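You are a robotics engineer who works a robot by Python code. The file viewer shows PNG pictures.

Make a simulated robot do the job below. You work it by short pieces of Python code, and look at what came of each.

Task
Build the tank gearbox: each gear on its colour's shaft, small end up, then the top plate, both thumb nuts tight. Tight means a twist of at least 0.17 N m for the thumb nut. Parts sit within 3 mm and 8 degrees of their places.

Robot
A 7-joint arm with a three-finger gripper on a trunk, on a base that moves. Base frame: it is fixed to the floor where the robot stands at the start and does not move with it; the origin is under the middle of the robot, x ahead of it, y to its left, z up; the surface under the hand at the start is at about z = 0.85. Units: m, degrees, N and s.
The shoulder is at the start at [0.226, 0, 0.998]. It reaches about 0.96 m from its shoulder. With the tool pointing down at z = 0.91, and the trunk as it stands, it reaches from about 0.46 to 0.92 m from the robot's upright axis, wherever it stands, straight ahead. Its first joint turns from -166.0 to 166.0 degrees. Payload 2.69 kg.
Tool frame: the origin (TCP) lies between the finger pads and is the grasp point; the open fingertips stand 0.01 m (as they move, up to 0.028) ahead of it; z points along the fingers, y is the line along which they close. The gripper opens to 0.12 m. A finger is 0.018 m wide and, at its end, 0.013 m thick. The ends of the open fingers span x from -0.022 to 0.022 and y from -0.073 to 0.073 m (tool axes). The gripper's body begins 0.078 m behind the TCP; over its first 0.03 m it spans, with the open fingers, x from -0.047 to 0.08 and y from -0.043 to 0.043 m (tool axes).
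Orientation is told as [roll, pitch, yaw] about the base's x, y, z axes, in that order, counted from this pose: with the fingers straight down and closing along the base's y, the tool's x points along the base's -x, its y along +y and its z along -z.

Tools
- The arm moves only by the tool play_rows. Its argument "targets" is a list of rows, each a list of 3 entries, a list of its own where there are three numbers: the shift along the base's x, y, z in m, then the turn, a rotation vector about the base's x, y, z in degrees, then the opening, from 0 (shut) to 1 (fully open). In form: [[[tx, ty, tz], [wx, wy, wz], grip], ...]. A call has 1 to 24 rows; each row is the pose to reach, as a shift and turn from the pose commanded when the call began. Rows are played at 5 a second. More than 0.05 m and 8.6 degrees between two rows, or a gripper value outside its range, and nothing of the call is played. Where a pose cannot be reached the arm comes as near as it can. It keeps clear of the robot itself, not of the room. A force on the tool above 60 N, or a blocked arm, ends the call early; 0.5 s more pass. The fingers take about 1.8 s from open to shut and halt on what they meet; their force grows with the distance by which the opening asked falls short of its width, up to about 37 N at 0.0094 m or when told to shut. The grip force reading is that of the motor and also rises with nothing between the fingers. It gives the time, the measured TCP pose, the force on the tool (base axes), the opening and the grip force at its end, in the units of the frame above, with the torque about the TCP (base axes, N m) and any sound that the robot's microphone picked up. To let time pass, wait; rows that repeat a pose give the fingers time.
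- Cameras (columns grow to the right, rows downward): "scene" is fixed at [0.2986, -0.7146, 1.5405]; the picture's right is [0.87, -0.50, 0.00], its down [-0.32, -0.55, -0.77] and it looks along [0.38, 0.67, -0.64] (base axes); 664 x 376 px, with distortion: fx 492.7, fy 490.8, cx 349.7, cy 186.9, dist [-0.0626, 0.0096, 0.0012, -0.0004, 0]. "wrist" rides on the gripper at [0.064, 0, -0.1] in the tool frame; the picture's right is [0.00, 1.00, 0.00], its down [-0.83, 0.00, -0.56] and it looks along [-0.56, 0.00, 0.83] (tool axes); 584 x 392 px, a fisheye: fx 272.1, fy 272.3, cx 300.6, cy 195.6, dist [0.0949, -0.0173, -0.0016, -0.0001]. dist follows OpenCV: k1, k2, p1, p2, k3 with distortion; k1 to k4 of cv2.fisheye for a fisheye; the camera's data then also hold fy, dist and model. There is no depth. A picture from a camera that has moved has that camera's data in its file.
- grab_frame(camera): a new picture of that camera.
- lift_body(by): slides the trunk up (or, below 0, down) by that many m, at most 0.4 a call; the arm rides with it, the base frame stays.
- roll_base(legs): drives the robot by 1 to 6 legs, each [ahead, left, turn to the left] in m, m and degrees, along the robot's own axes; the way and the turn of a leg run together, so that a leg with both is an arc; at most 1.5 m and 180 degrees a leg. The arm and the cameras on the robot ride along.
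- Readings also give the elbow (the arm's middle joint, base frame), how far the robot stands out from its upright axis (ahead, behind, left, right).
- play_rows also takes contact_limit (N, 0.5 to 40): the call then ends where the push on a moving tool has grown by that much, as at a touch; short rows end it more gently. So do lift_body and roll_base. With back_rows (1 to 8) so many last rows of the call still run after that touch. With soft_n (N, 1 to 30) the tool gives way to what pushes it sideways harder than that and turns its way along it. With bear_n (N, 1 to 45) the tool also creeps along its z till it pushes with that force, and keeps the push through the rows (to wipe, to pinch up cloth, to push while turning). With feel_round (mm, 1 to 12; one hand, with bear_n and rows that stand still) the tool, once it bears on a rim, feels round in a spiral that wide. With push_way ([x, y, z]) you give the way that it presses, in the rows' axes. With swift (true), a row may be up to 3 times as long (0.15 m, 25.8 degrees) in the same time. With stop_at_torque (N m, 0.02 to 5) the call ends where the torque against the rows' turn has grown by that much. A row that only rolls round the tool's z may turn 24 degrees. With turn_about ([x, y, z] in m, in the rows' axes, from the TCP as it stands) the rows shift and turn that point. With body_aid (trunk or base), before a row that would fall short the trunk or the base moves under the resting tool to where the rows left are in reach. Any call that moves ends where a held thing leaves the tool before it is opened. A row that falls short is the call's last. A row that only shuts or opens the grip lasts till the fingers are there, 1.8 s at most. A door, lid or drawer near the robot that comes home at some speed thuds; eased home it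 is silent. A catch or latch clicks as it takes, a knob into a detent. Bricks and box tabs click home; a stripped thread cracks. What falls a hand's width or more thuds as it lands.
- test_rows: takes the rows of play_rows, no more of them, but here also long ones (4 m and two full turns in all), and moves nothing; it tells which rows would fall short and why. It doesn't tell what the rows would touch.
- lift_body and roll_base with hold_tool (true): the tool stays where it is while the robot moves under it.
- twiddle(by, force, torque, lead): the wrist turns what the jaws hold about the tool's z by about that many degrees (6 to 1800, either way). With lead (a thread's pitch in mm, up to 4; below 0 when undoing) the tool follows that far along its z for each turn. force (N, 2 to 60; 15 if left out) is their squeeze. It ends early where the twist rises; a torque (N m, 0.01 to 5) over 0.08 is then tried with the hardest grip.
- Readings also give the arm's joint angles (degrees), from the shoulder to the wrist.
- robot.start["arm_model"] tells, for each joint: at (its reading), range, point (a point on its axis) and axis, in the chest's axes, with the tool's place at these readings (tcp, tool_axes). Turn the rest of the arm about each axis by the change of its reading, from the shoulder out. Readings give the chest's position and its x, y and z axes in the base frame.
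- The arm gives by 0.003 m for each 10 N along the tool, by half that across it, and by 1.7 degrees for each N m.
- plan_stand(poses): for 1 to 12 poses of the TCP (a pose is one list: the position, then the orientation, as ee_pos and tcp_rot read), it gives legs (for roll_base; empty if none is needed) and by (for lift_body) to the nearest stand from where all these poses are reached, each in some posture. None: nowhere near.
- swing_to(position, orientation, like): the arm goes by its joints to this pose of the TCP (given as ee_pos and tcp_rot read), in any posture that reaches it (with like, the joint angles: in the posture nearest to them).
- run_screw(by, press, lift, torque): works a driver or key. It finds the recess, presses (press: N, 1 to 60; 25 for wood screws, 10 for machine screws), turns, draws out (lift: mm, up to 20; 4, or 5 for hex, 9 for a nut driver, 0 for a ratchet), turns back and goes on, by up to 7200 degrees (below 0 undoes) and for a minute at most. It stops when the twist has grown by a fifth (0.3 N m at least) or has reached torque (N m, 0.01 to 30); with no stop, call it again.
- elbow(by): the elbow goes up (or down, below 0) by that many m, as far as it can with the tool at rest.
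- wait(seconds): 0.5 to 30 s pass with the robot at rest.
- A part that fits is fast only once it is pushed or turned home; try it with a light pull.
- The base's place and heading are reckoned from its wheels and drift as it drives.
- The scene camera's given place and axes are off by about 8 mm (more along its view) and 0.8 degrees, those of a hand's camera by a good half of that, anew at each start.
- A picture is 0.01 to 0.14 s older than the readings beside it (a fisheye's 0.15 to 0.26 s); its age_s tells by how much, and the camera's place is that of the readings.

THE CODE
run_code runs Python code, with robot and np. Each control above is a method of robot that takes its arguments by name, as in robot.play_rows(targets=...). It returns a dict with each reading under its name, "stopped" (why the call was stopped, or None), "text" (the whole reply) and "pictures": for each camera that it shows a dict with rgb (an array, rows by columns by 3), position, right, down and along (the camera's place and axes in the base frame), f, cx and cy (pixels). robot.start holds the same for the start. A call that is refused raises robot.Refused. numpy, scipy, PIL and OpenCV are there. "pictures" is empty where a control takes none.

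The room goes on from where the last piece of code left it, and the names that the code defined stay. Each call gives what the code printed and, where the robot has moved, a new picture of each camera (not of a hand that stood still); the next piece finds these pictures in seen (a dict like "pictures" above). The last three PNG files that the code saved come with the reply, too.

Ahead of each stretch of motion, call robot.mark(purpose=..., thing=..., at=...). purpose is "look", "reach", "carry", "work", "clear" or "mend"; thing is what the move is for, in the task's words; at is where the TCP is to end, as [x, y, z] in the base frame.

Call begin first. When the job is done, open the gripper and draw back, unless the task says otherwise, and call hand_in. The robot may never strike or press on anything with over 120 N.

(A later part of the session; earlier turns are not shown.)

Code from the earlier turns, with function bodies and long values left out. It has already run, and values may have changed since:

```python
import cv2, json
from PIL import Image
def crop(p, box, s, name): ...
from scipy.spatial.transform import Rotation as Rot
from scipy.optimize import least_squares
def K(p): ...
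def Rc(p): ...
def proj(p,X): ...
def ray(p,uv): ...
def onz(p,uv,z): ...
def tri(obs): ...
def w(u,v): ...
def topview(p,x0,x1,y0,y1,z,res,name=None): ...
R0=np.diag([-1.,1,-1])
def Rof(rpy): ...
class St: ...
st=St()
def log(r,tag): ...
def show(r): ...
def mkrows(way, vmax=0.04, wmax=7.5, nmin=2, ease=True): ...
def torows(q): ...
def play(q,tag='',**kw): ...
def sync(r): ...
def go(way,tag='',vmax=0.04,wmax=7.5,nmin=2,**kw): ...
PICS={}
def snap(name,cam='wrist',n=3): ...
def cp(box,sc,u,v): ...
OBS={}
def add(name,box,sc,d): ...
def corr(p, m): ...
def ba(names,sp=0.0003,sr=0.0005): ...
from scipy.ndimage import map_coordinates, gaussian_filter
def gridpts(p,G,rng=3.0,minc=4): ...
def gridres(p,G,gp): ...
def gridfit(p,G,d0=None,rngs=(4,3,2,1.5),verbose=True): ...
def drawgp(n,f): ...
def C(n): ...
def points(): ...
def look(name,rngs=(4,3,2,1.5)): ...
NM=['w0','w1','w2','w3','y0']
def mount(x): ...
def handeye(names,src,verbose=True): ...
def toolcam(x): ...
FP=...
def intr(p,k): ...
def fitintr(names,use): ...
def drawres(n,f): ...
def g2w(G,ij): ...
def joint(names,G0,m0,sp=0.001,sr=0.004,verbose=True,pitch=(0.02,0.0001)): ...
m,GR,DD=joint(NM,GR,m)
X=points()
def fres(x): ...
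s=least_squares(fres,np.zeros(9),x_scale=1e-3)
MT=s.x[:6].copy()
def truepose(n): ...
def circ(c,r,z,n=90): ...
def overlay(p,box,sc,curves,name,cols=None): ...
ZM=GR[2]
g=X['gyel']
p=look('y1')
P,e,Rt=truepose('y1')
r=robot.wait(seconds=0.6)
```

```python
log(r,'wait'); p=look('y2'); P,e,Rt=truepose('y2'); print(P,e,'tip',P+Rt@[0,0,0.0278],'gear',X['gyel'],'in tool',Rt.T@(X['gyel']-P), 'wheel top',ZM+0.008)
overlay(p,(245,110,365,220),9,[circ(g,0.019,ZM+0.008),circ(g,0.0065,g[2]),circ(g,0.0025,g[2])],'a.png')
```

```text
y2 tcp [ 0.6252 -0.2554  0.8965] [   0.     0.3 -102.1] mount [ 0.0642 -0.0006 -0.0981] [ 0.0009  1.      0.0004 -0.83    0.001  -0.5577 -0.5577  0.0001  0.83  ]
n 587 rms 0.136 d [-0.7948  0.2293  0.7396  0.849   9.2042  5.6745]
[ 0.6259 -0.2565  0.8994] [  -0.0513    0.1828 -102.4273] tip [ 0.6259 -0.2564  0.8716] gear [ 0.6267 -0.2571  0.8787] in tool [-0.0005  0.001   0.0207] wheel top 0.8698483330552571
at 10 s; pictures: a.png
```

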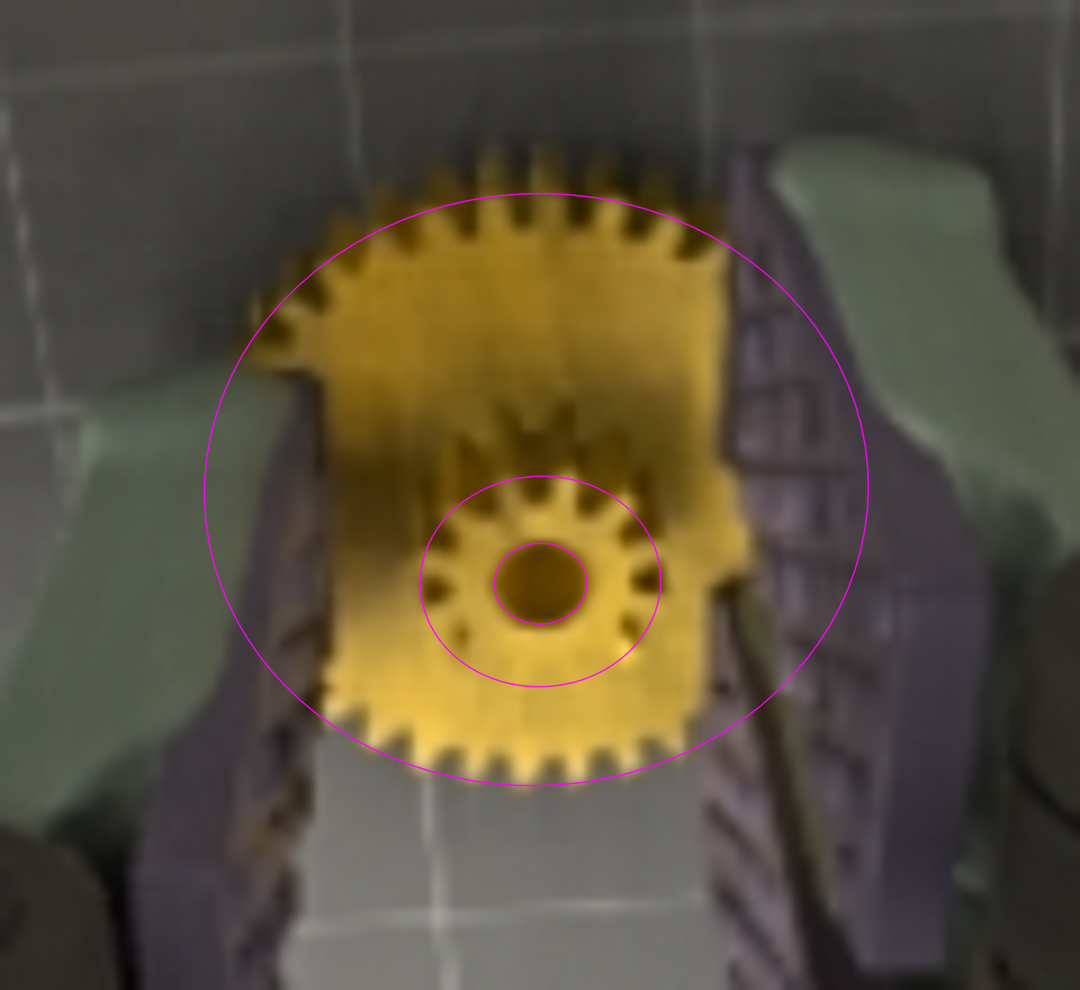

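```python
def hold(n,g=None,dz=0): 
    return np.array([np.r_[st.p+[0,0,dz],st.e,st.g if g is None else g]]*n)
r=play(hold(4,0.045,0.0008),'grip yellow')
p=look('y3'); P,e,Rt=truepose('y3'); print(P,e)
overlay(p,(245,110,365,220),9,[circ(g,0.019,ZM+0.008),circ(g,0.0065,g[2]),circ(g,0.0025,g[2])],'a.png')
```

```text
log 7 grip yellow
{'t': 11.5, 'ee_pos': [0.6245, -0.2559, 0.8969], 'tcp_rot': [0.0, 0.3, -102.1], 'contact_force': [0.6, -0.7, -0.2], 'moment': [-0.02, 0.02, 0.02], 'finger_gap': 0.0088, 'grip_force': 13.0, 'joint angles': [86.8, 100.9, -78.5, 105.4, -76.2, 97.9, -57.1], 'stopped': None}
y3 tcp [ 0.6245 -0.2559  0.8969] [   0.     0.3 -102.1] mount [ 0.0639  0.0002 -0.0997] [ 0.002   1.     -0.0002 -0.8288  0.0016 -0.5595 -0.5595  0.0012  0.8288]
n 592 rms 0.136 d [-1.0148 -1.3008  1.2982  3.0413  7.9747  6.2075]
[ 0.6259 -0.2565  0.9001] [  -0.0588    0.187  -102.4308]
at 12 s; pictures: scene, wrist, a.png
```

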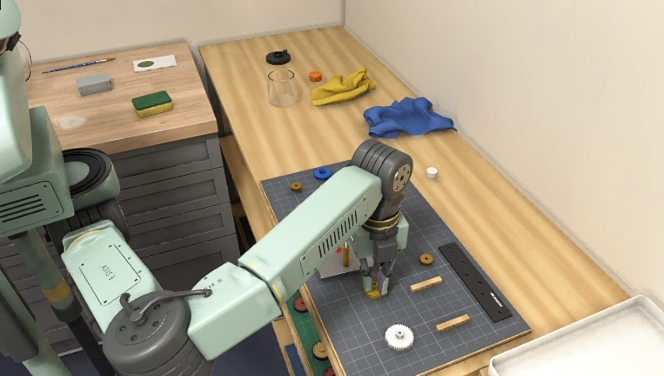

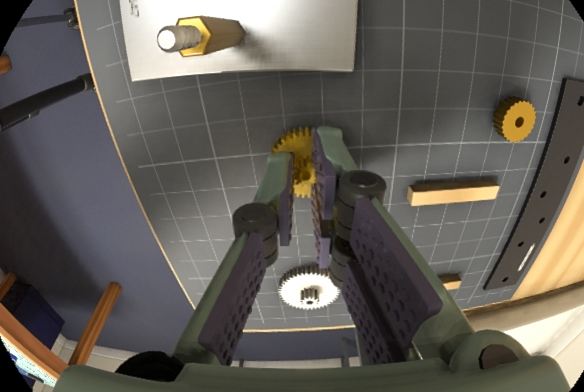

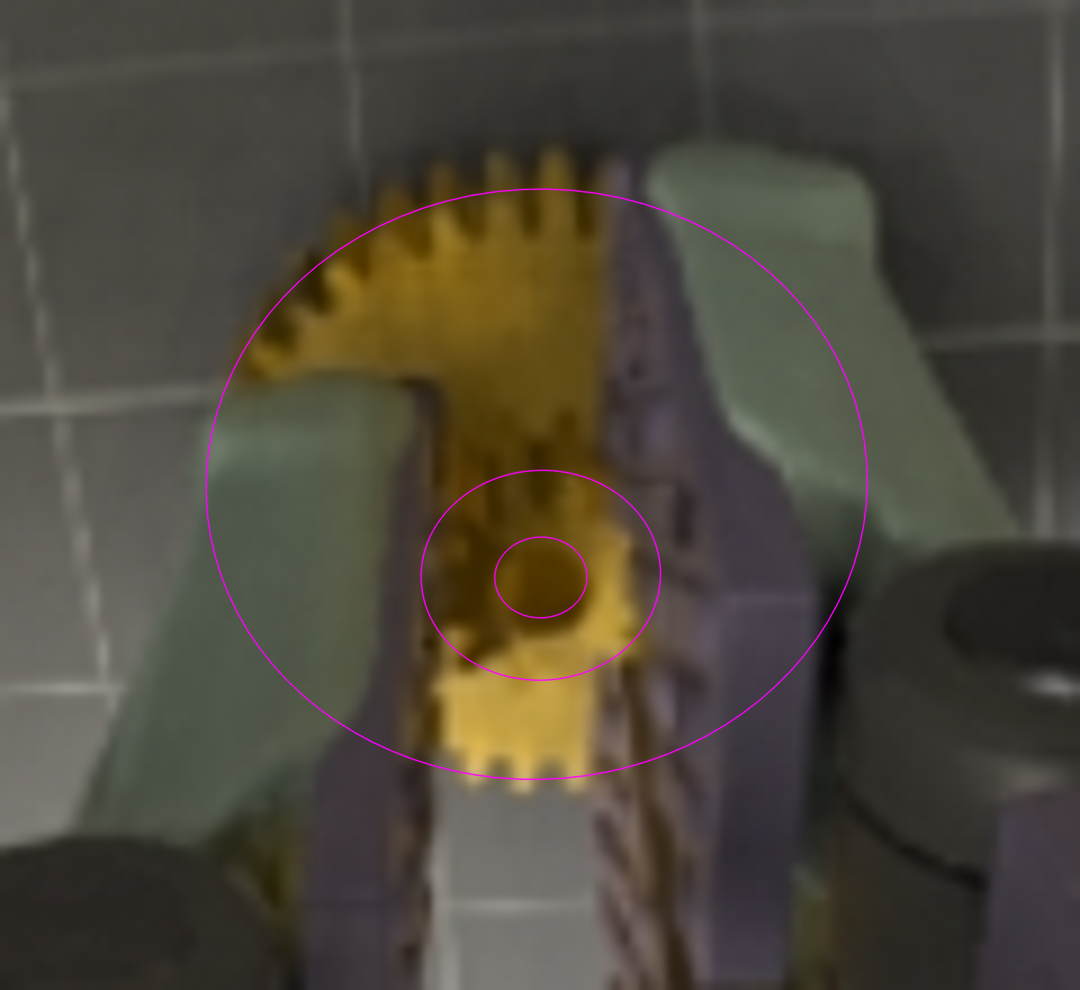

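```python
def ring(p,c,r,z,n=720,ch=None):
    a=np.arange(n)*2*np.pi/n; uv=proj(p,np.c_[c[0]+r*np.cos(a),c[1]+r*np.sin(a),np.full(n,z)])
    im=p['rgb'].astype(float); im=im.mean(2) if ch is None else im@np.array(ch)
    return a,map_coordinates(im,[uv[:,1],uv[:,0]],order=3,mode='nearest')
def phase(p,c,r,z,Ns,ch=None,arc=None):
    a,v=ring(p,c,r,z,ch=ch); wgt=np.ones(len(a))
    if arc is not None:
        d=(a-np.radians(arc[0])+np.pi)%(2*np.pi)-np.pi; wgt=np.where(np.abs(d)<np.radians(arc[1]),np.cos(d/np.radians(arc[1])*np.pi/2)**2,0)
    v=v-np.sum(v*wgt)/wgt.sum()
    F={N:np.sum(wgt*v*np.exp(1j*N*a))/wgt.sum() for N in Ns}; N=max(F,key=lambda k:abs(F[k]))
    return N,round(np.degrees(np.angle(F[N]))/N,2),round(abs(F[N]),1)
YB=[1,1,-1.5]
print('gear',[phase(C('y0'),g,r_,ZM+0.008,range(28,50),YB) for r_ in (0.0175,0.018)], phase(C('y2'),g,0.018,ZM+0.008,[36],YB,(-102,25)),phase(C('y2'),g,0.018,ZM+0.008,[36],YB,(90,35)))
print('gear pinion',phase(C('y2'),g,0.0058,g[2],range(8,16)))
for n in ['w1','w2']:
    for z in (0.881,0.8825): print(n,z,phase(C(n),X['pin'],0.006,z,range(8,16),YB))
pn=X['pin']
overlay(C('w2'),(295,65,355,135),16,[circ(pn,0.007,0.8815),circ(pn,0.002,pn[2]),circ(X['dy'],0.010,0.8715),circ(X['dy'],0.004,0.8745)],'a.png')
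overlay(C('w1'),(250,155,310,225),16,[circ(pn,0.007,0.8815),circ(pn,0.002,pn[2]),circ(X['dy'],0.010,0.8715),circ(X['dy'],0.004,0.8745),circ(X['ty'],0.002,0.923)],'b.png')
```

```text
gear [(36, np.float64(-4.04), np.float64(22.5)), (36, np.float64(-4.07), np.float64(25.5))] (36, np.float64(-3.87), np.float64(32.4)) (36, np.float64(-3.97), np.float64(18.2))
gear pinion (12, np.float64(5.66), np.float64(15.4))
w1 0.881 (10, np.float64(-3.31), np.float64(2.2))
w1 0.8825 (11, np.float64(9.32), np.float64(2.3))
w2 0.881 (12, np.float64(-12.03), np.float64(10.3))
w2 0.8825 (12, np.float64(-12.09), np.float64(14.1))
at 12 s; pictures: a.png, b.png
```

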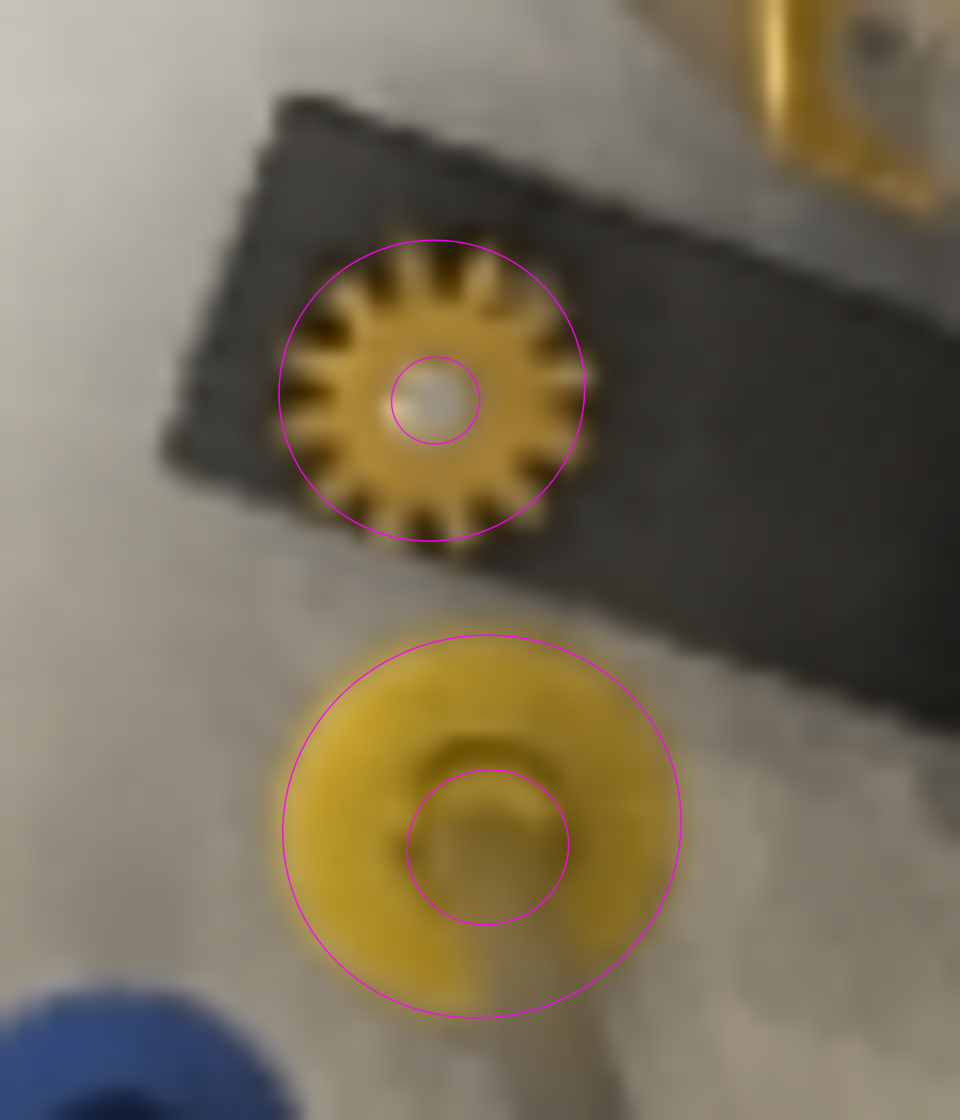

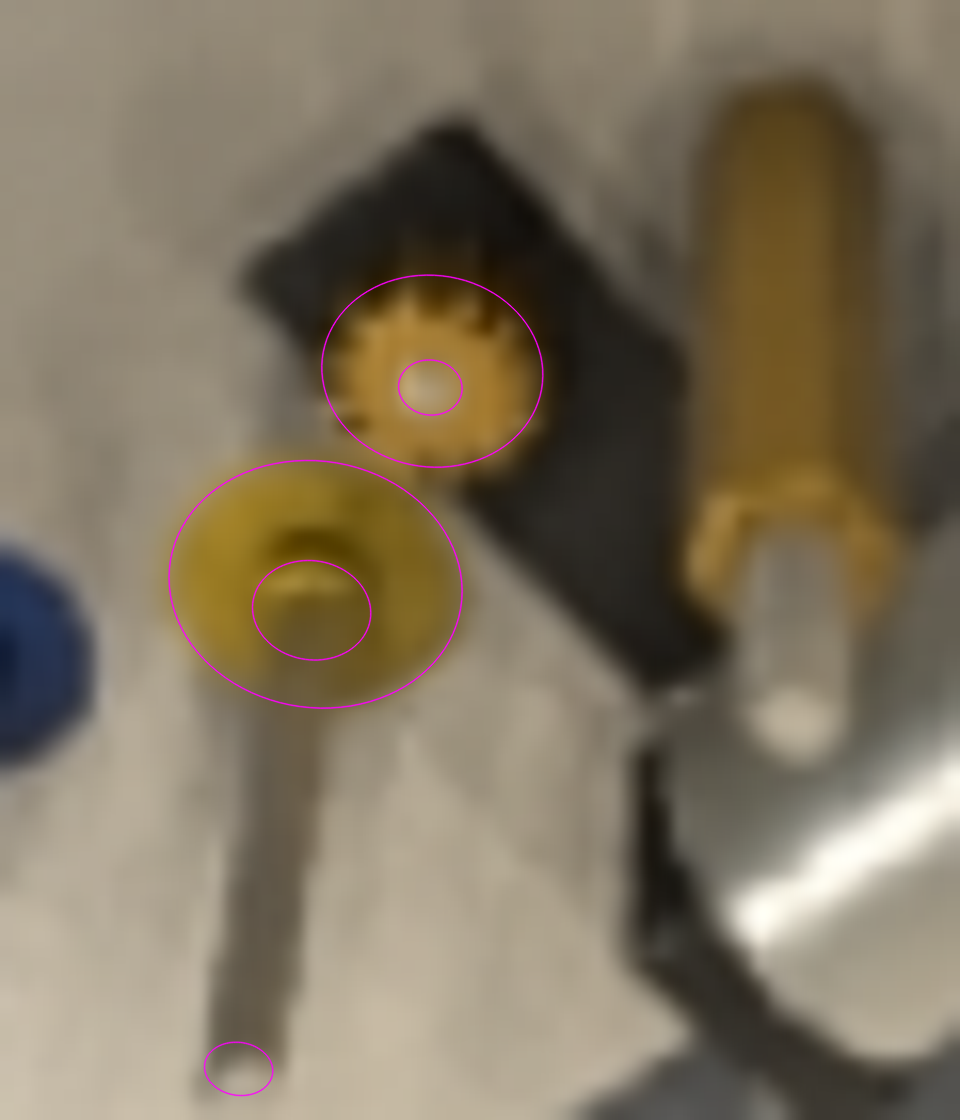

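```python
robot.mark(purpose="carry",thing="yellow gear",at=[0.639,-0.073,0.909])
def settle(t=0.5):
    r=robot.wait(seconds=t); log(r,'wait'); print('mean force',r.get('mean force'),r['ee_pos'],r['finger_gap'],r['grip_force']); return r
G_=st.g
r=go([((0.625,-0.253,0.945),-102.2,G_),((0.629,-0.215,0.984),-102.2,G_),((0.636,-0.12,0.982),-102.2,G_),((0.6385,-0.0732,0.9675),-102.2,G_)],'carry yellow',vmax=0.03)
settle()
p=look('y4'); P,e,Rt=truepose('y4'); print(P,e,(P-st.p)*1000)
crop(p,(250,60,370,220),8,'a.png')
```

```text
log 8 carry yellow
{'t': 14.1, 'ee_pos': [0.6393, -0.0733, 0.9664], 'tcp_rot': [0.1, -0.1, -102.2], 'contact_force': [0.1, 0.2, 0.9], 'moment': [-0.01, 0.01, -0.02], 'finger_gap': 0.0081, 'grip_force': 11.4, 'joint angles': [71.0, 111.3, -72.6, 111.1, -63.8, 97.5, -32.6], 'stopped': None}
mean force [-0.1, -0.29, 0.2] [0.6394, -0.0736, 0.9666] 0.0081 12.1
y4 tcp [ 0.6394 -0.0736  0.9666] [   0.     0.1 -102.2] mount [ 0.0642 -0.0023 -0.0996] [ 0.0034  1.     -0.0002 -0.8318  0.0027 -0.5551 -0.5551  0.0021  0.8318]
n 880 rms 0.145 d [ 0.9357 -0.7954  1.1783 -1.6326  9.922   6.0486]
[ 0.6406 -0.074   0.97  ] [   0.0356    0.0243 -102.3818] [ 2.0716 -0.8236  2.5479]
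at 15 s; pictures: scene, wrist, a.png
```

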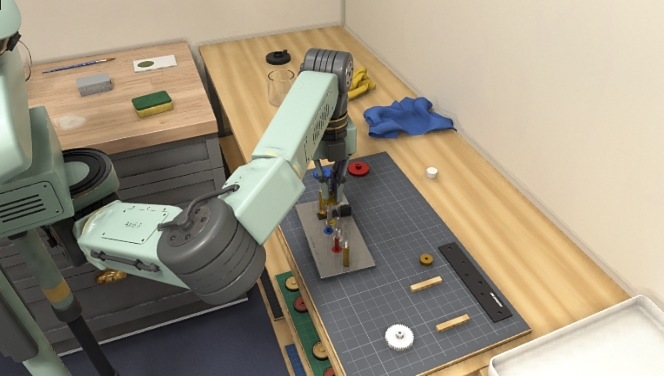

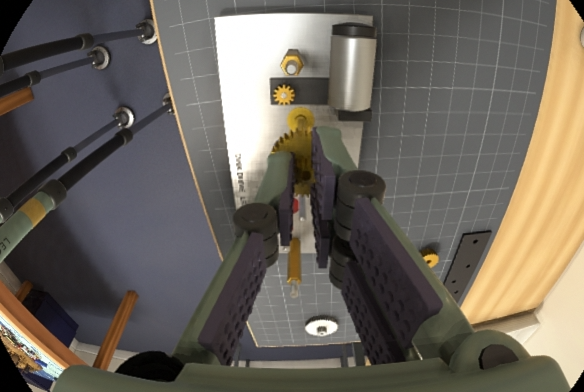

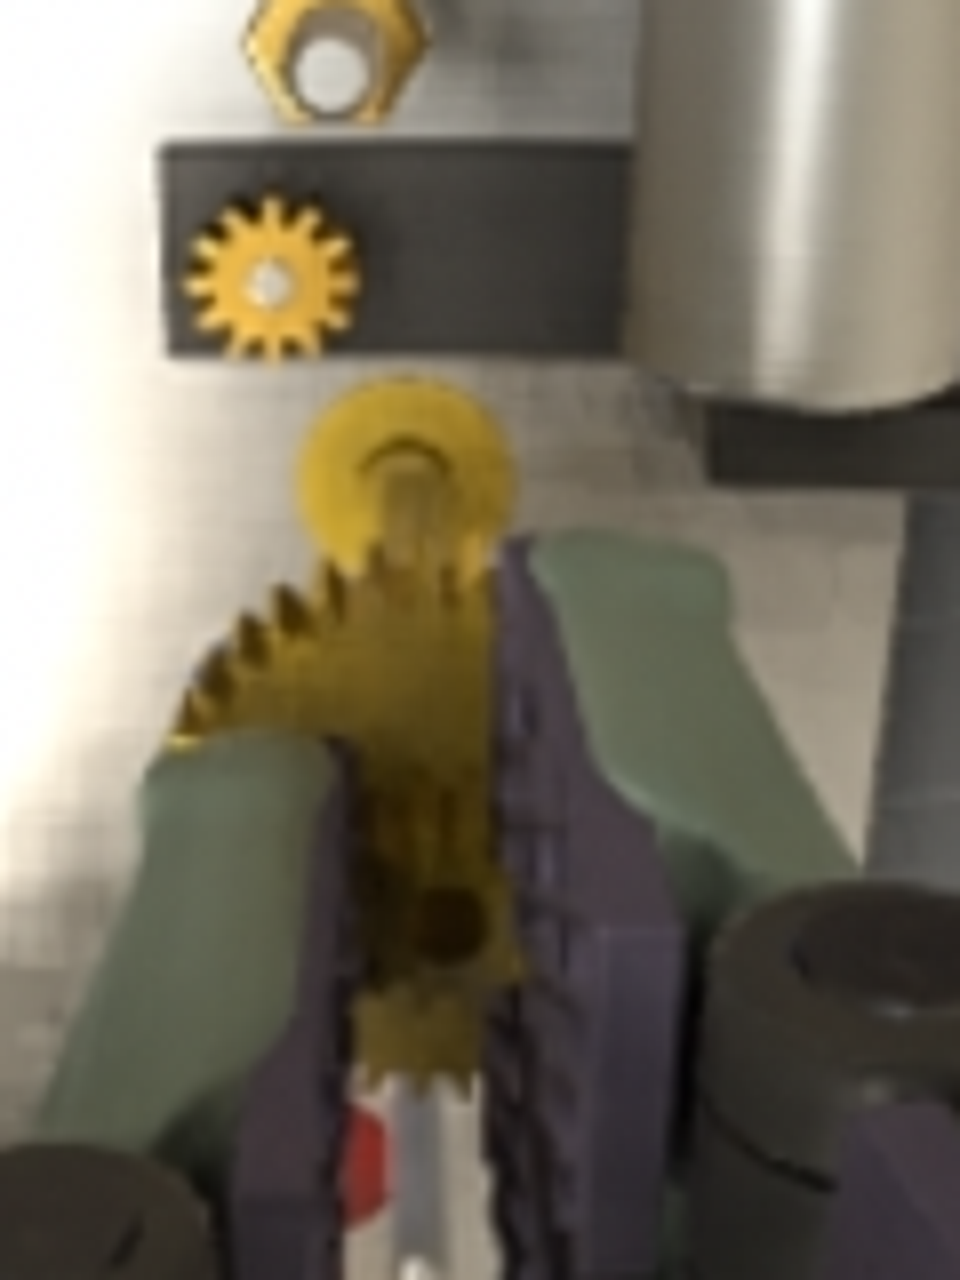

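```python
def tc(n):
    q=toolcam(MT); q['rgb']=PICS[n]['rgb']; return q
def bright(p,gm=0.6):
    q=dict(p); q['rgb']=(255*(p['rgb']/255.)**gm).astype(np.uint8); return q
P3,e3,Rt3=truepose('y3'); gt=Rt3.T@(g-P3); print(gt)
zw=gt[2]+(g[2]-ZM-0.008); zb=zw+0.008
cur=[circ(gt,0.019,zw),circ(gt,0.019,zb),circ(gt,0.0025,gt[2])]
overlay(bright(tc('y3')),(265,120,335,205),13,cur,'a.png'); overlay(bright(tc('y4')),(265,120,335,205),13,cur,'b.png')
```

```text
[-0.0005  0.001   0.0214]
at 15 s; pictures: a.png, b.png
```

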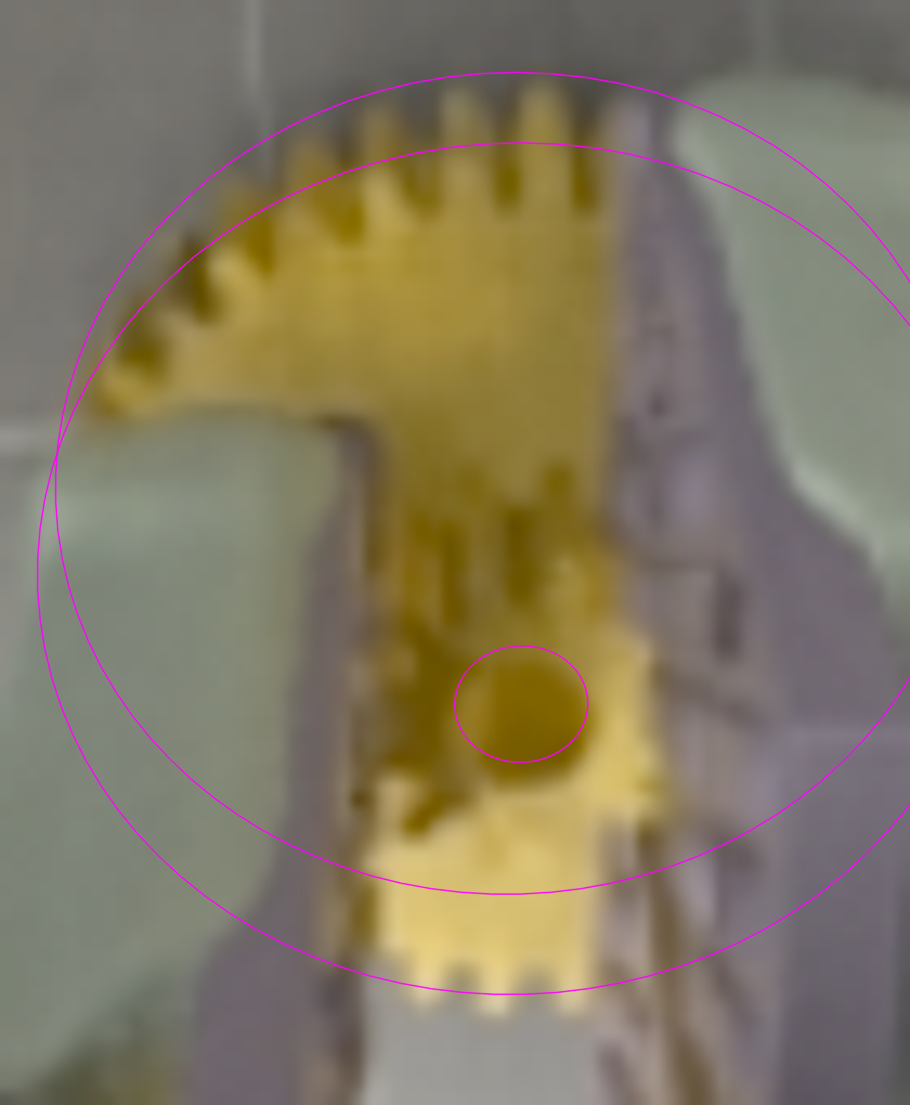

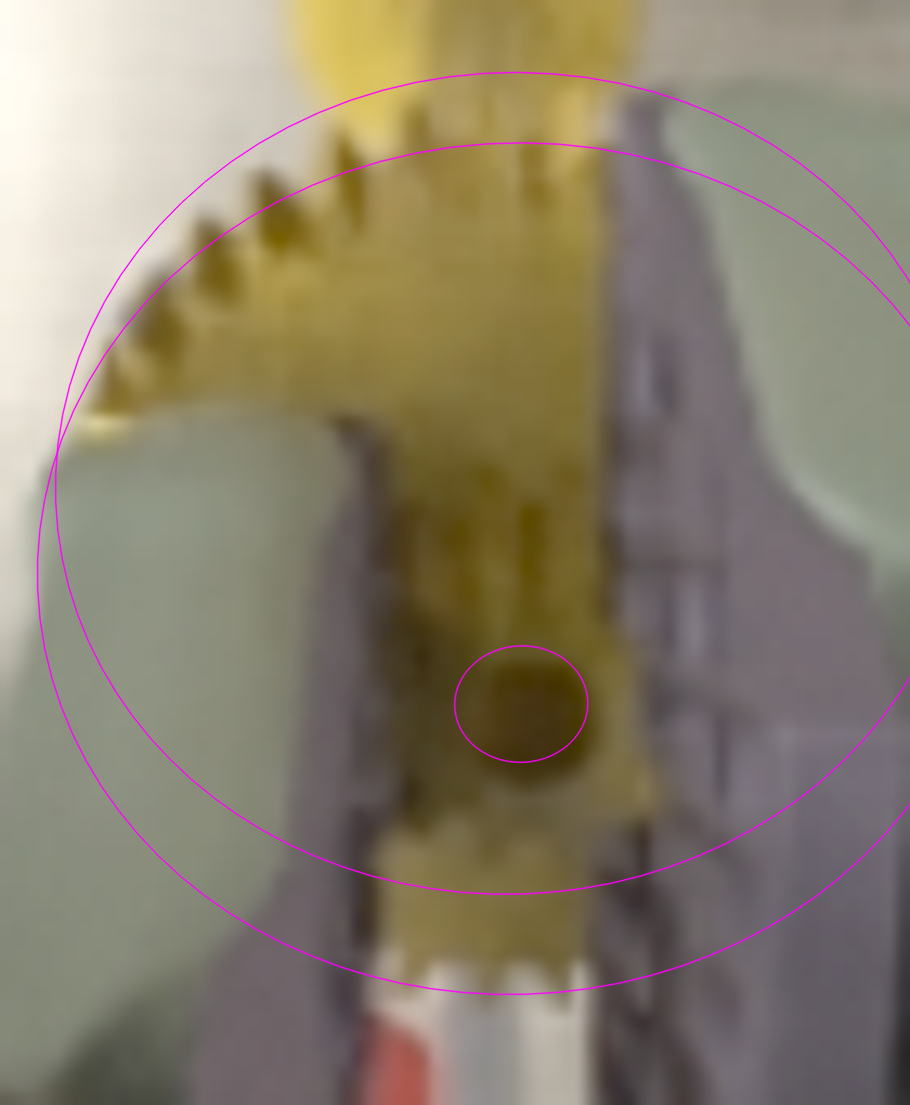

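```python
add('y4',(250,60),8,dict(dy=(406,480),pin=(272,284),p1=(331,74)))
X=points()
q=tc('y4'); gt=onz(q,cp((265,120),13,530,722),gt[2]); print('bore in tool',gt)
gw=P+Rt@gt; print('bore world',gw,'bottom',P+Rt@np.r_[gt[:2],zb])
c=C('y4')
for uv,z in [((415,995),zw),((490,1005),zw),((562,1000),zw),((345,135),zb),((420,105),zb),((265,175),zb),((205,222),zb)]:
    a=P+Rt@onz(q,cp((265,120),13,*uv),z)-(P+Rt@np.r_[gt[:2],z]); print(np.degrees(np.arctan2(a[1],a[0]))%10,np.hypot(*a[:2]))
pn=X['pin']; ph=phase(c,pn,0.006,0.8825,range(8,16),YB); print(ph)
sh=(X['dy'][:2]+X['ty'][:2])/2; al=np.degrees(np.arctan2(*(pn[:2]-sh)[::-1])); print('alpha',al,np.linalg.norm(pn[:2]-sh))
def meshangle(Ng,Np,al,thp): return (al+(180-Np*(thp-al-180))/Ng)%(360/Ng)
print('need',meshangle(36,12,al,ph[1]))
```

```text
c1 [0.6014 0.0115 0.8684] [-0.2 -0.2  0.2  0. ]
c2 [ 0.5562 -0.1925  0.8718] [-0.6  0.1 -0.2 -0.2  0.2 -0.2]
c3 [ 0.6574 -0.2147  0.8714] [ 0.1  0.4 -0.4  0.   0.  -0.3  0.1  0.1]
db [ 0.6245 -0.0927  0.8716] [ 0.5  0.2 -0.1 -0.  -0.2  0.2  0.  -0.1]
dr [ 0.6141 -0.1447  0.8715] [ 0.1 -0.   0.2 -0.  -0.1  0.2 -0.1  0. ]
dw [ 0.6313 -0.1195  0.8751] [ 0.3 -0.1 -0.2  0.1]
dy [ 0.6408 -0.0721  0.8715] [ 0.2  0.2 -0.1 -0.  -0.  -0.2  0.1  0.2]
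gblue [0.706  0.086  0.8751] [ 0.2  1.  -0.5 -0.4]
gyel [ 0.6268 -0.2571  0.8785] [ 0.1 -0.1  0.2  0.1 -0.1  0. ]
nutA [0.6294 0.0666 0.8742] [ 0.   0.1 -0.1 -0. ]
nutB [ 0.7462 -0.2509  0.8746] [ 0.1  0.  -0.   0. ]
p1 [ 0.6452 -0.0266  0.9345] [-0.3 -0.   0.1  0.6 -0.1 -0.6]
p2 [ 0.6101 -0.1874  0.9358] [-0.4  0.3 -0.1 -0.1  0.3 -0.4 -0.1  0.2]
pin [ 0.6342 -0.0489  0.8835] [-0.3  0.1  0.1  0.1  0.  -0.2]
tb [ 0.6246 -0.0925  0.925 ] [ 0.1  0.3 -0.4  0.2 -0.3 -0.2  0.3 -0.1]
tr [ 0.6139 -0.1448  0.9254] [ 0.2 -0.7 -0.5  0.3 -0.1  0.3  0.3 -0.4]
tw [ 0.631  -0.12    0.9246] [-0.4 -0.1 -0.4 -0.2  0.2 -0.   0.1 -0.1]
ty [ 0.6409 -0.0728  0.9239] [ 0.1  0.3 -0.4 -0.2  0.2 -0. ]
bore in tool [-0.0012  0.0013  0.0214]
bore world [ 0.6416 -0.0755  0.9486] bottom [ 0.6416 -0.0755  0.9318]
4.180576451284011 0.018794508560057276
4.0541514590622825 0.018830956024499666
3.457037678610831 0.018636214470136532
0.17310349972485994 0.018556851242358317
0.3715538183156468 0.01885438508473952
1.30043586887804 0.018582107926977662
1.0164935713418686 0.018545085377535214
(12, np.float64(-11.86), np.float64(23.1))
alpha 105.73720136439161 0.02442896246890759
need 9.936268485855464
at 15 s; pictures: none, as the robot has not moved
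```

```python
gt[1]=0.0015
SH={'y':np.array([0.6408,-0.0723])}
def aim(n,gt,target,dyaw=0,zb=None):
    P,e,Rt=truepose(n); Rn=Rot.from_euler('z',dyaw,degrees=True).as_matrix()@Rt
    b=P+Rn@np.r_[gt[:2],zb]; print('true',P,e,'bottom',b,'off mm',(target-b[:2])*1000); return target-b[:2],b[2]
d,zz=aim('y4',gt,SH['y'],-2.4,zb)
r=go([((st.p[0]+d[0],st.p[1]+d[1],st.p[2]-0.004),-104.6,G_)],'align yellow',nmin=3); settle()
p=look('y5'); d,zz=aim('y5',gt,SH['y'],0,zb)
overlay(p,(265,70,345,205),9,[circ(SH['y'],0.0105,0.8715),circ(SH['y'],0.0023,0.90),circ(SH['y'],0.0023,0.925),circ(X['pin'],0.007,0.8825)],'a.png')
```

```text
true [ 0.6406 -0.074   0.97  ] [   0.0356    0.0243 -102.3818] bottom [ 0.6417 -0.0756  0.9318] off mm [-0.9306  3.3034]
log 10 align yellow
{'t': 15.6, 'ee_pos': [0.6387, -0.0692, 0.9624], 'tcp_rot': [0.0, 0.1, -104.6], 'contact_force': [-0.2, -0.7, 0.1], 'moment': [-0.01, -0.05, -0.01], 'finger_gap': 0.0081, 'grip_force': 11.8, 'joint angles': [70.8, 111.4, -73.1, 111.6, -63.7, 96.6, -29.9], 'stopped': None}
mean force [0.34, 0.07, 0.13] [0.6386, -0.0692, 0.9625] 0.0081 11.1
y5 tcp [ 0.6386 -0.0692  0.9625] [   0.     0.1 -104.5] mount [ 0.0643  0.0002 -0.099 ] [ 0.0042  1.     -0.0008 -0.8311  0.0031 -0.5561 -0.5561  0.003   0.8311]
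n 892 rms 0.144 d [-1.1807 -0.0918  0.7594  0.5018  8.7733  6.341 ]
true [ 0.64  -0.07   0.966] [   0.0202    0.0757 -104.6851] bottom [ 0.6411 -0.0715  0.9278] off mm [-0.346  -0.7597]
at 16 s; pictures: scene, wrist, a.png
```

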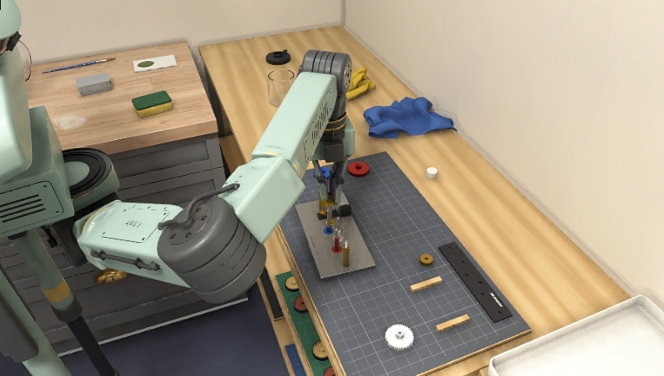

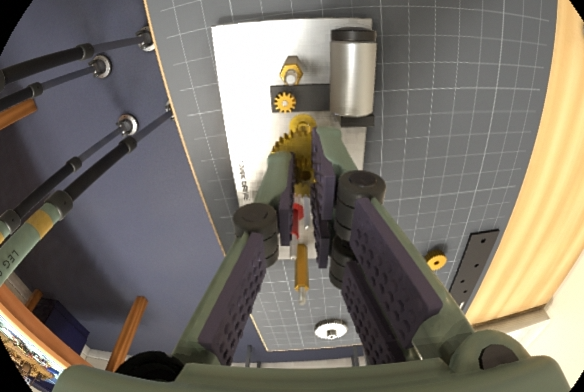

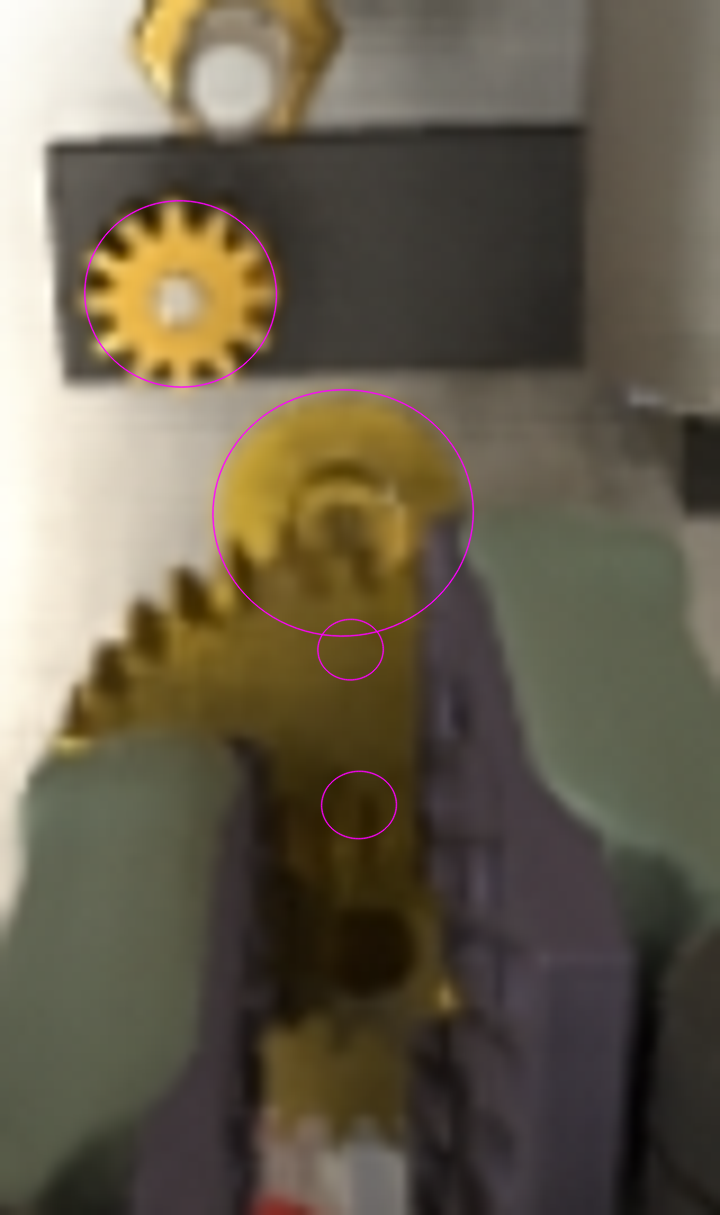

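```python
x,y,z=st.p[0]-0.0003,st.p[1]-0.0006,st.p[2]
r=go([((x,y,z-0.002),-104.6,G_),((x,y,z-0.022),-104.6,G_)],'thread yellow',vmax=0.003,contact_limit=4); settle()
p=look('y6'); d,zz=aim('y6',gt,SH['y'],0,zb)
overlay(bright(p),(265,70,345,225),8,[circ(SH['y'],0.0023,0.925)],'a.png')
```

```text
t: 18.4
ee_pos: [0.6377, -0.0702, 0.9466]
tcp_rot: [0.0, 0.0, -104.5]
contact_force: [-0.6, -0.2, -0.1]
moment: [-0.04, 0.03, 0.05]
finger_gap: 0.0081
grip_force: 11.6
joint angles: [71.1, 110.4, -74.4, 113.0, -65.1, 95.5, -29.5]
elbow: [0.3687, -0.3046, 1.1344]
joints allow a turn about the tool's z of: [50.0, -150.0]
trunk travel left (down, up): [-0.576, 0.037]
robot x, y, heading: [0.0002, -0.0007, -0.1]
stands out: [0.689, 0.306, 0.306, 0.38]
chest position: [0.1253, -0.0011, 0.9988]
chest axes: [[1.0, 0.0001, 0.0], [-0.0001, 1.0, 0.0001], [0.0, -0.0001, 1.0]]
stopped in row 9: the force on the tool changed by as much as was asked; the commanded pose now lies on the row's line, as far along as the tool got
log 12 thread yellow
{'t': 18.4, 'ee_pos': [0.6377, -0.0702, 0.9466], 'tcp_rot': [0.0, 0.0, -104.5], 'contact_force': [-0.6, -0.2, -0.1], 'moment': [-0.04, 0.03, 0.05], 'finger_gap': 0.0081, 'grip_force': 11.6, 'joint angles': [71.1, 110.4, -74.4, 113.0, -65.1, 95.5, -29.5], 'stopped': "stopped in row 9: the force on the tool changed by as much as was asked; the commanded pose now lies on the row's line, as far along as the tool got"}
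mean force [-1.25, -1.96, -0.42] [0.6378, -0.0702, 0.9466] 0.0081 11.4
y6 tcp [ 0.6378 -0.0702  0.9466] [   0.    -0.1 -104.7] mount [ 0.0648 -0.0004 -0.1003] [ 0.0086  1.      0.0009 -0.8315  0.0076 -0.5554 -0.5554  0.0041  0.8316]
n 902 rms 0.145 d [-0.5226  0.1304  1.4404  1.4889  9.0093  7.8681]
true [ 0.6395 -0.0709  0.9509] [  -0.015    -0.0231 -104.6977] bottom [ 0.6406 -0.0725  0.9127] off mm [0.2078 0.2494]
at 19 s; pictures: scene, wrist, a.png
```

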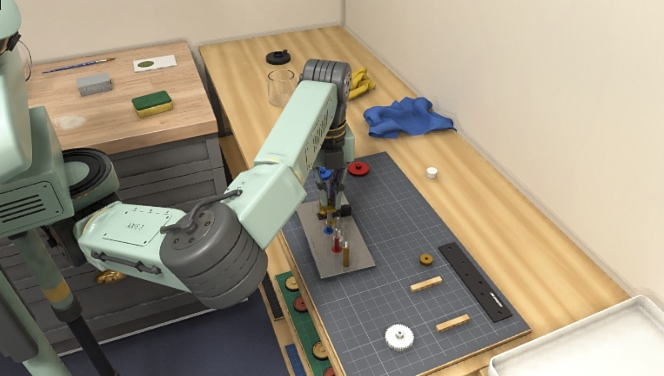

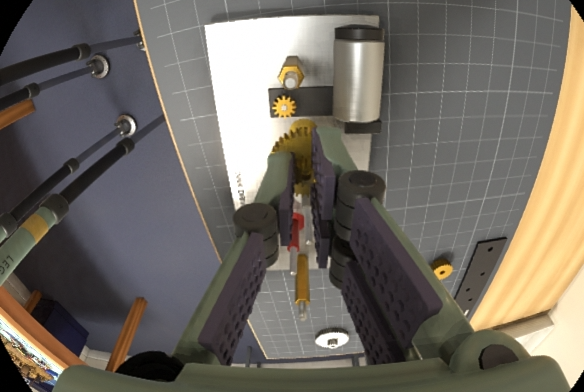

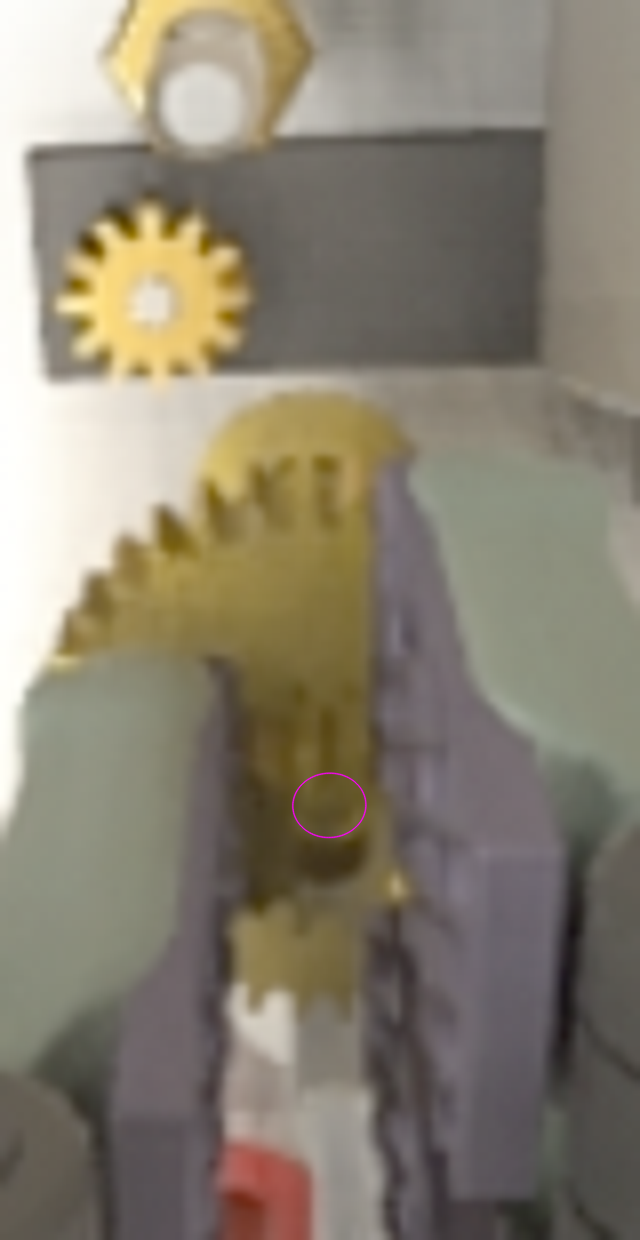

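```python
import re
def play(q,tag='',**kw):
    q=np.array(q)
    for i in range(0,len(q),24):
        c=q[i:i+24]; full=np.vstack([np.r_[st.p,st.e,st.g],c])
        r=robot.play_rows(targets=torows(c),**kw)
        st.p=c[-1,:3].copy(); st.e=c[-1,3:6].copy(); st.g=float(c[-1,6])
        k=log(r,tag)
        if r['stopped']:
            mm=re.search(r'row (\d+)',r['stopped'])
            if mm and "row's line" in r['stopped']:
                j=int(mm.group(1)); a,b=full[j-1],full[j]; v=b[:3]-a[:3]
                t=np.clip(np.dot(np.array(r['ee_pos'])-a[:3],v)/max(v@v,1e-12),-20,1)
                st.p=a[:3]+t*v; st.e=a[3:6]+np.clip(t,0,1)*(b[3:6]-a[3:6]); st.g=float(b[6])
            else: sync(r)
            break
        if kw.get('bear_n'): st.p[2]=r['ee_pos'][2]; print(r['text'])
    print('log',k,tag); show(r)
    ex=[l for l in r['text'].split('\n') if 'sound' in l or 'heard' in l or 'click' in l or 'thud' in l]
    if ex: print(ex)
    return r
st.p=np.array([x,y,0.9466]); st.e=np.array([0,0,-104.6])
x-=0.0002; y-=0.0004
r=go([((x,y,0.9416),-104.6,G_),((x,y,0.9055),-104.6,G_)],'seat yellow',vmax=0.004,contact_limit=6); settle()
p=look('y7'); d,zz=aim('y7',gt,SH['y'],0,zb)
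overlay(bright(p),(255,85,355,245),7,[circ(SH['y'],0.0023,0.925)],'a.png')
```

```text
log 14 seat yellow
{'t': 22.3, 'ee_pos': [0.6382, -0.0712, 0.909], 'tcp_rot': [0.0, 0.0, -104.6], 'contact_force': [-0.5, 0.3, -0.4], 'moment': [0.01, -0.01, -0.01], 'finger_gap': 0.0081, 'grip_force': 11.7, 'joint angles': [71.1, 107.9, -78.1, 115.8, -68.7, 92.4, -28.5], 'stopped': "stopped in row 13: the force on the tool changed by as much as was asked; the commanded pose now lies on the row's line, as far along as the tool got"}
mean force [-0.26, -0.4, 0.05] [0.6381, -0.0712, 0.909] 0.0081 11.5
y7 tcp [ 0.6381 -0.0712  0.909 ] [   0.     0.  -104.6] mount [ 0.0646 -0.0012 -0.1007] [ 0.0067  1.     -0.0016 -0.831   0.0047 -0.5562 -0.5562  0.005   0.831 ]
n 803 rms 0.147 d [-0.2241 -1.2389  1.5336  1.7787  7.6868  6.3969]
true [ 0.6394 -0.071   0.9129] [   0.0167    0.0411 -104.6788] bottom [ 0.6406 -0.0725  0.8747] off mm [0.2173 0.2485]
at 23 s; pictures: scene, wrist, a.png
```

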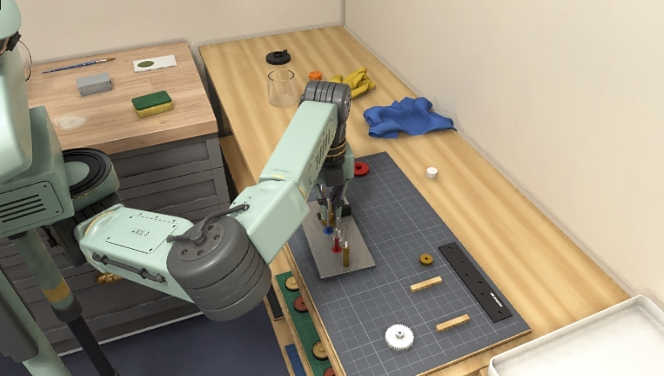

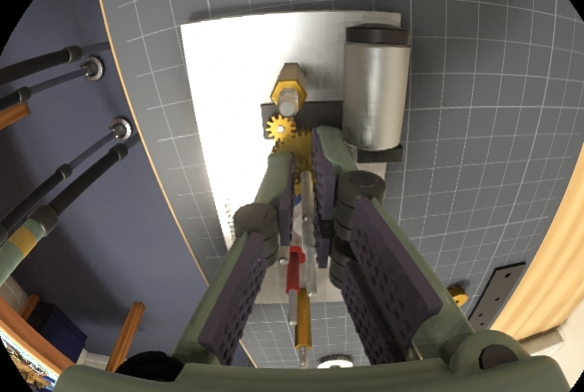

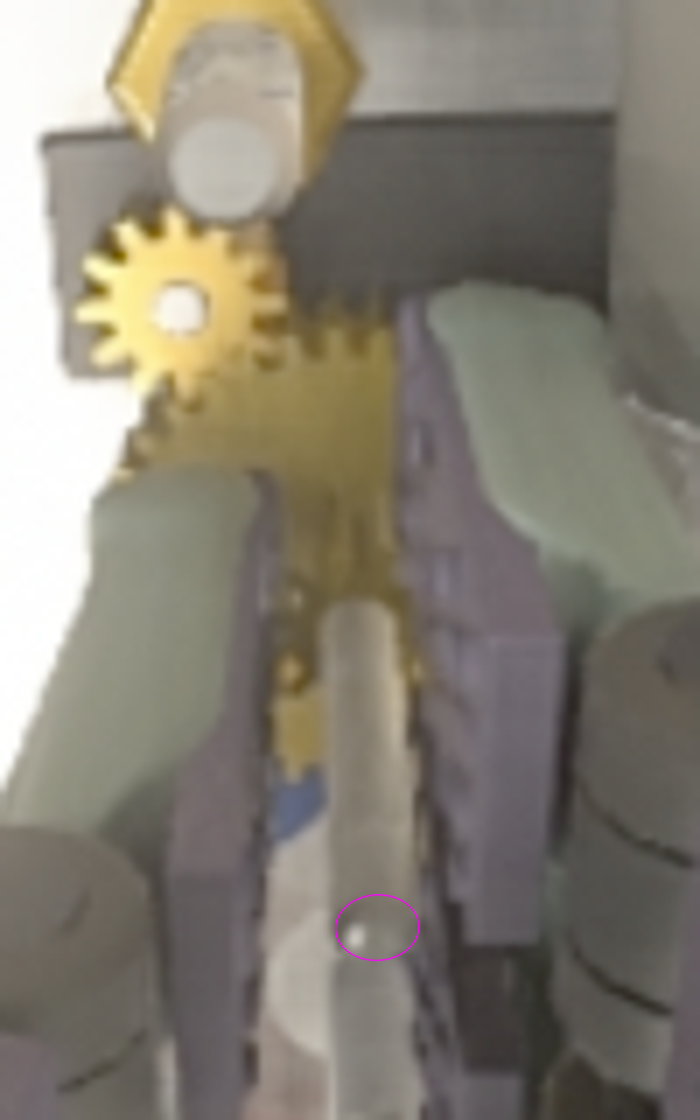

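```python
U=(X['p1']-X['p2'])[:2]; U/=np.linalg.norm(U); V=np.array([U[1],-U[0]]); print(U,V,np.degrees(np.arctan2(U[1],U[0])))
def uv2w(u,v,z): return np.r_[SH['y']+u*U+v*V,z]
def w2uv(P): return np.array([(P[:2]-SH['y'])@U,(P[:2]-SH['y'])@V,P[2]])
crop(PICS['y7'],(300,10,420,200),6,'a.png'); crop(PICS['y4'],(300,10,420,200),6,'b.png')
c=C('y7'); P,e,Rt=truepose('y7')
for z in (0.882,0.886,0.89):
    print(z,'motor edge',w2uv(onz(c,cp((255,85),7,615,250),z))*1000,'finger corner',w2uv(onz(c,cp((255,85),7,605,335),z))*1000, 'y4 edge',w2uv(onz(C('y4'),cp((250,60),8,632,250),z))*1000,'w2 edge',w2uv(onz(C('w2'),cp((180,10),5,915,420),z))*1000)
print('finger model',w2uv(P+Rt@[0.022,0.004+0.013,0.028])*1000)
```

```text
[0.2135 0.9769] [ 0.9769 -0.2135] 77.67153645456541
0.882 motor edge [ 23.9391  18.3746 882.    ] finger corner [ 17.7226  17.8838 882.    ] y4 edge [ 24.0548  18.3866 882.    ] w2 edge [ 28.7571  18.5745 882.    ]
0.886 motor edge [ 25.2535  17.7346 886.    ] finger corner [ 19.2348  17.2594 886.    ] y4 edge [ 24.8958  17.9278 886.    ] w2 edge [ 29.2792  17.3829 886.    ]
0.89 motor edge [ 26.568   17.0945 890.    ] finger corner [ 20.7471  16.6349 890.    ] y4 edge [ 25.7368  17.4691 890.    ] w2 edge [ 29.8012  16.1913 890.    ]
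finger model [ 22.2974  16.2779 884.9051]
at 23 s; pictures: a.png, b.png
```

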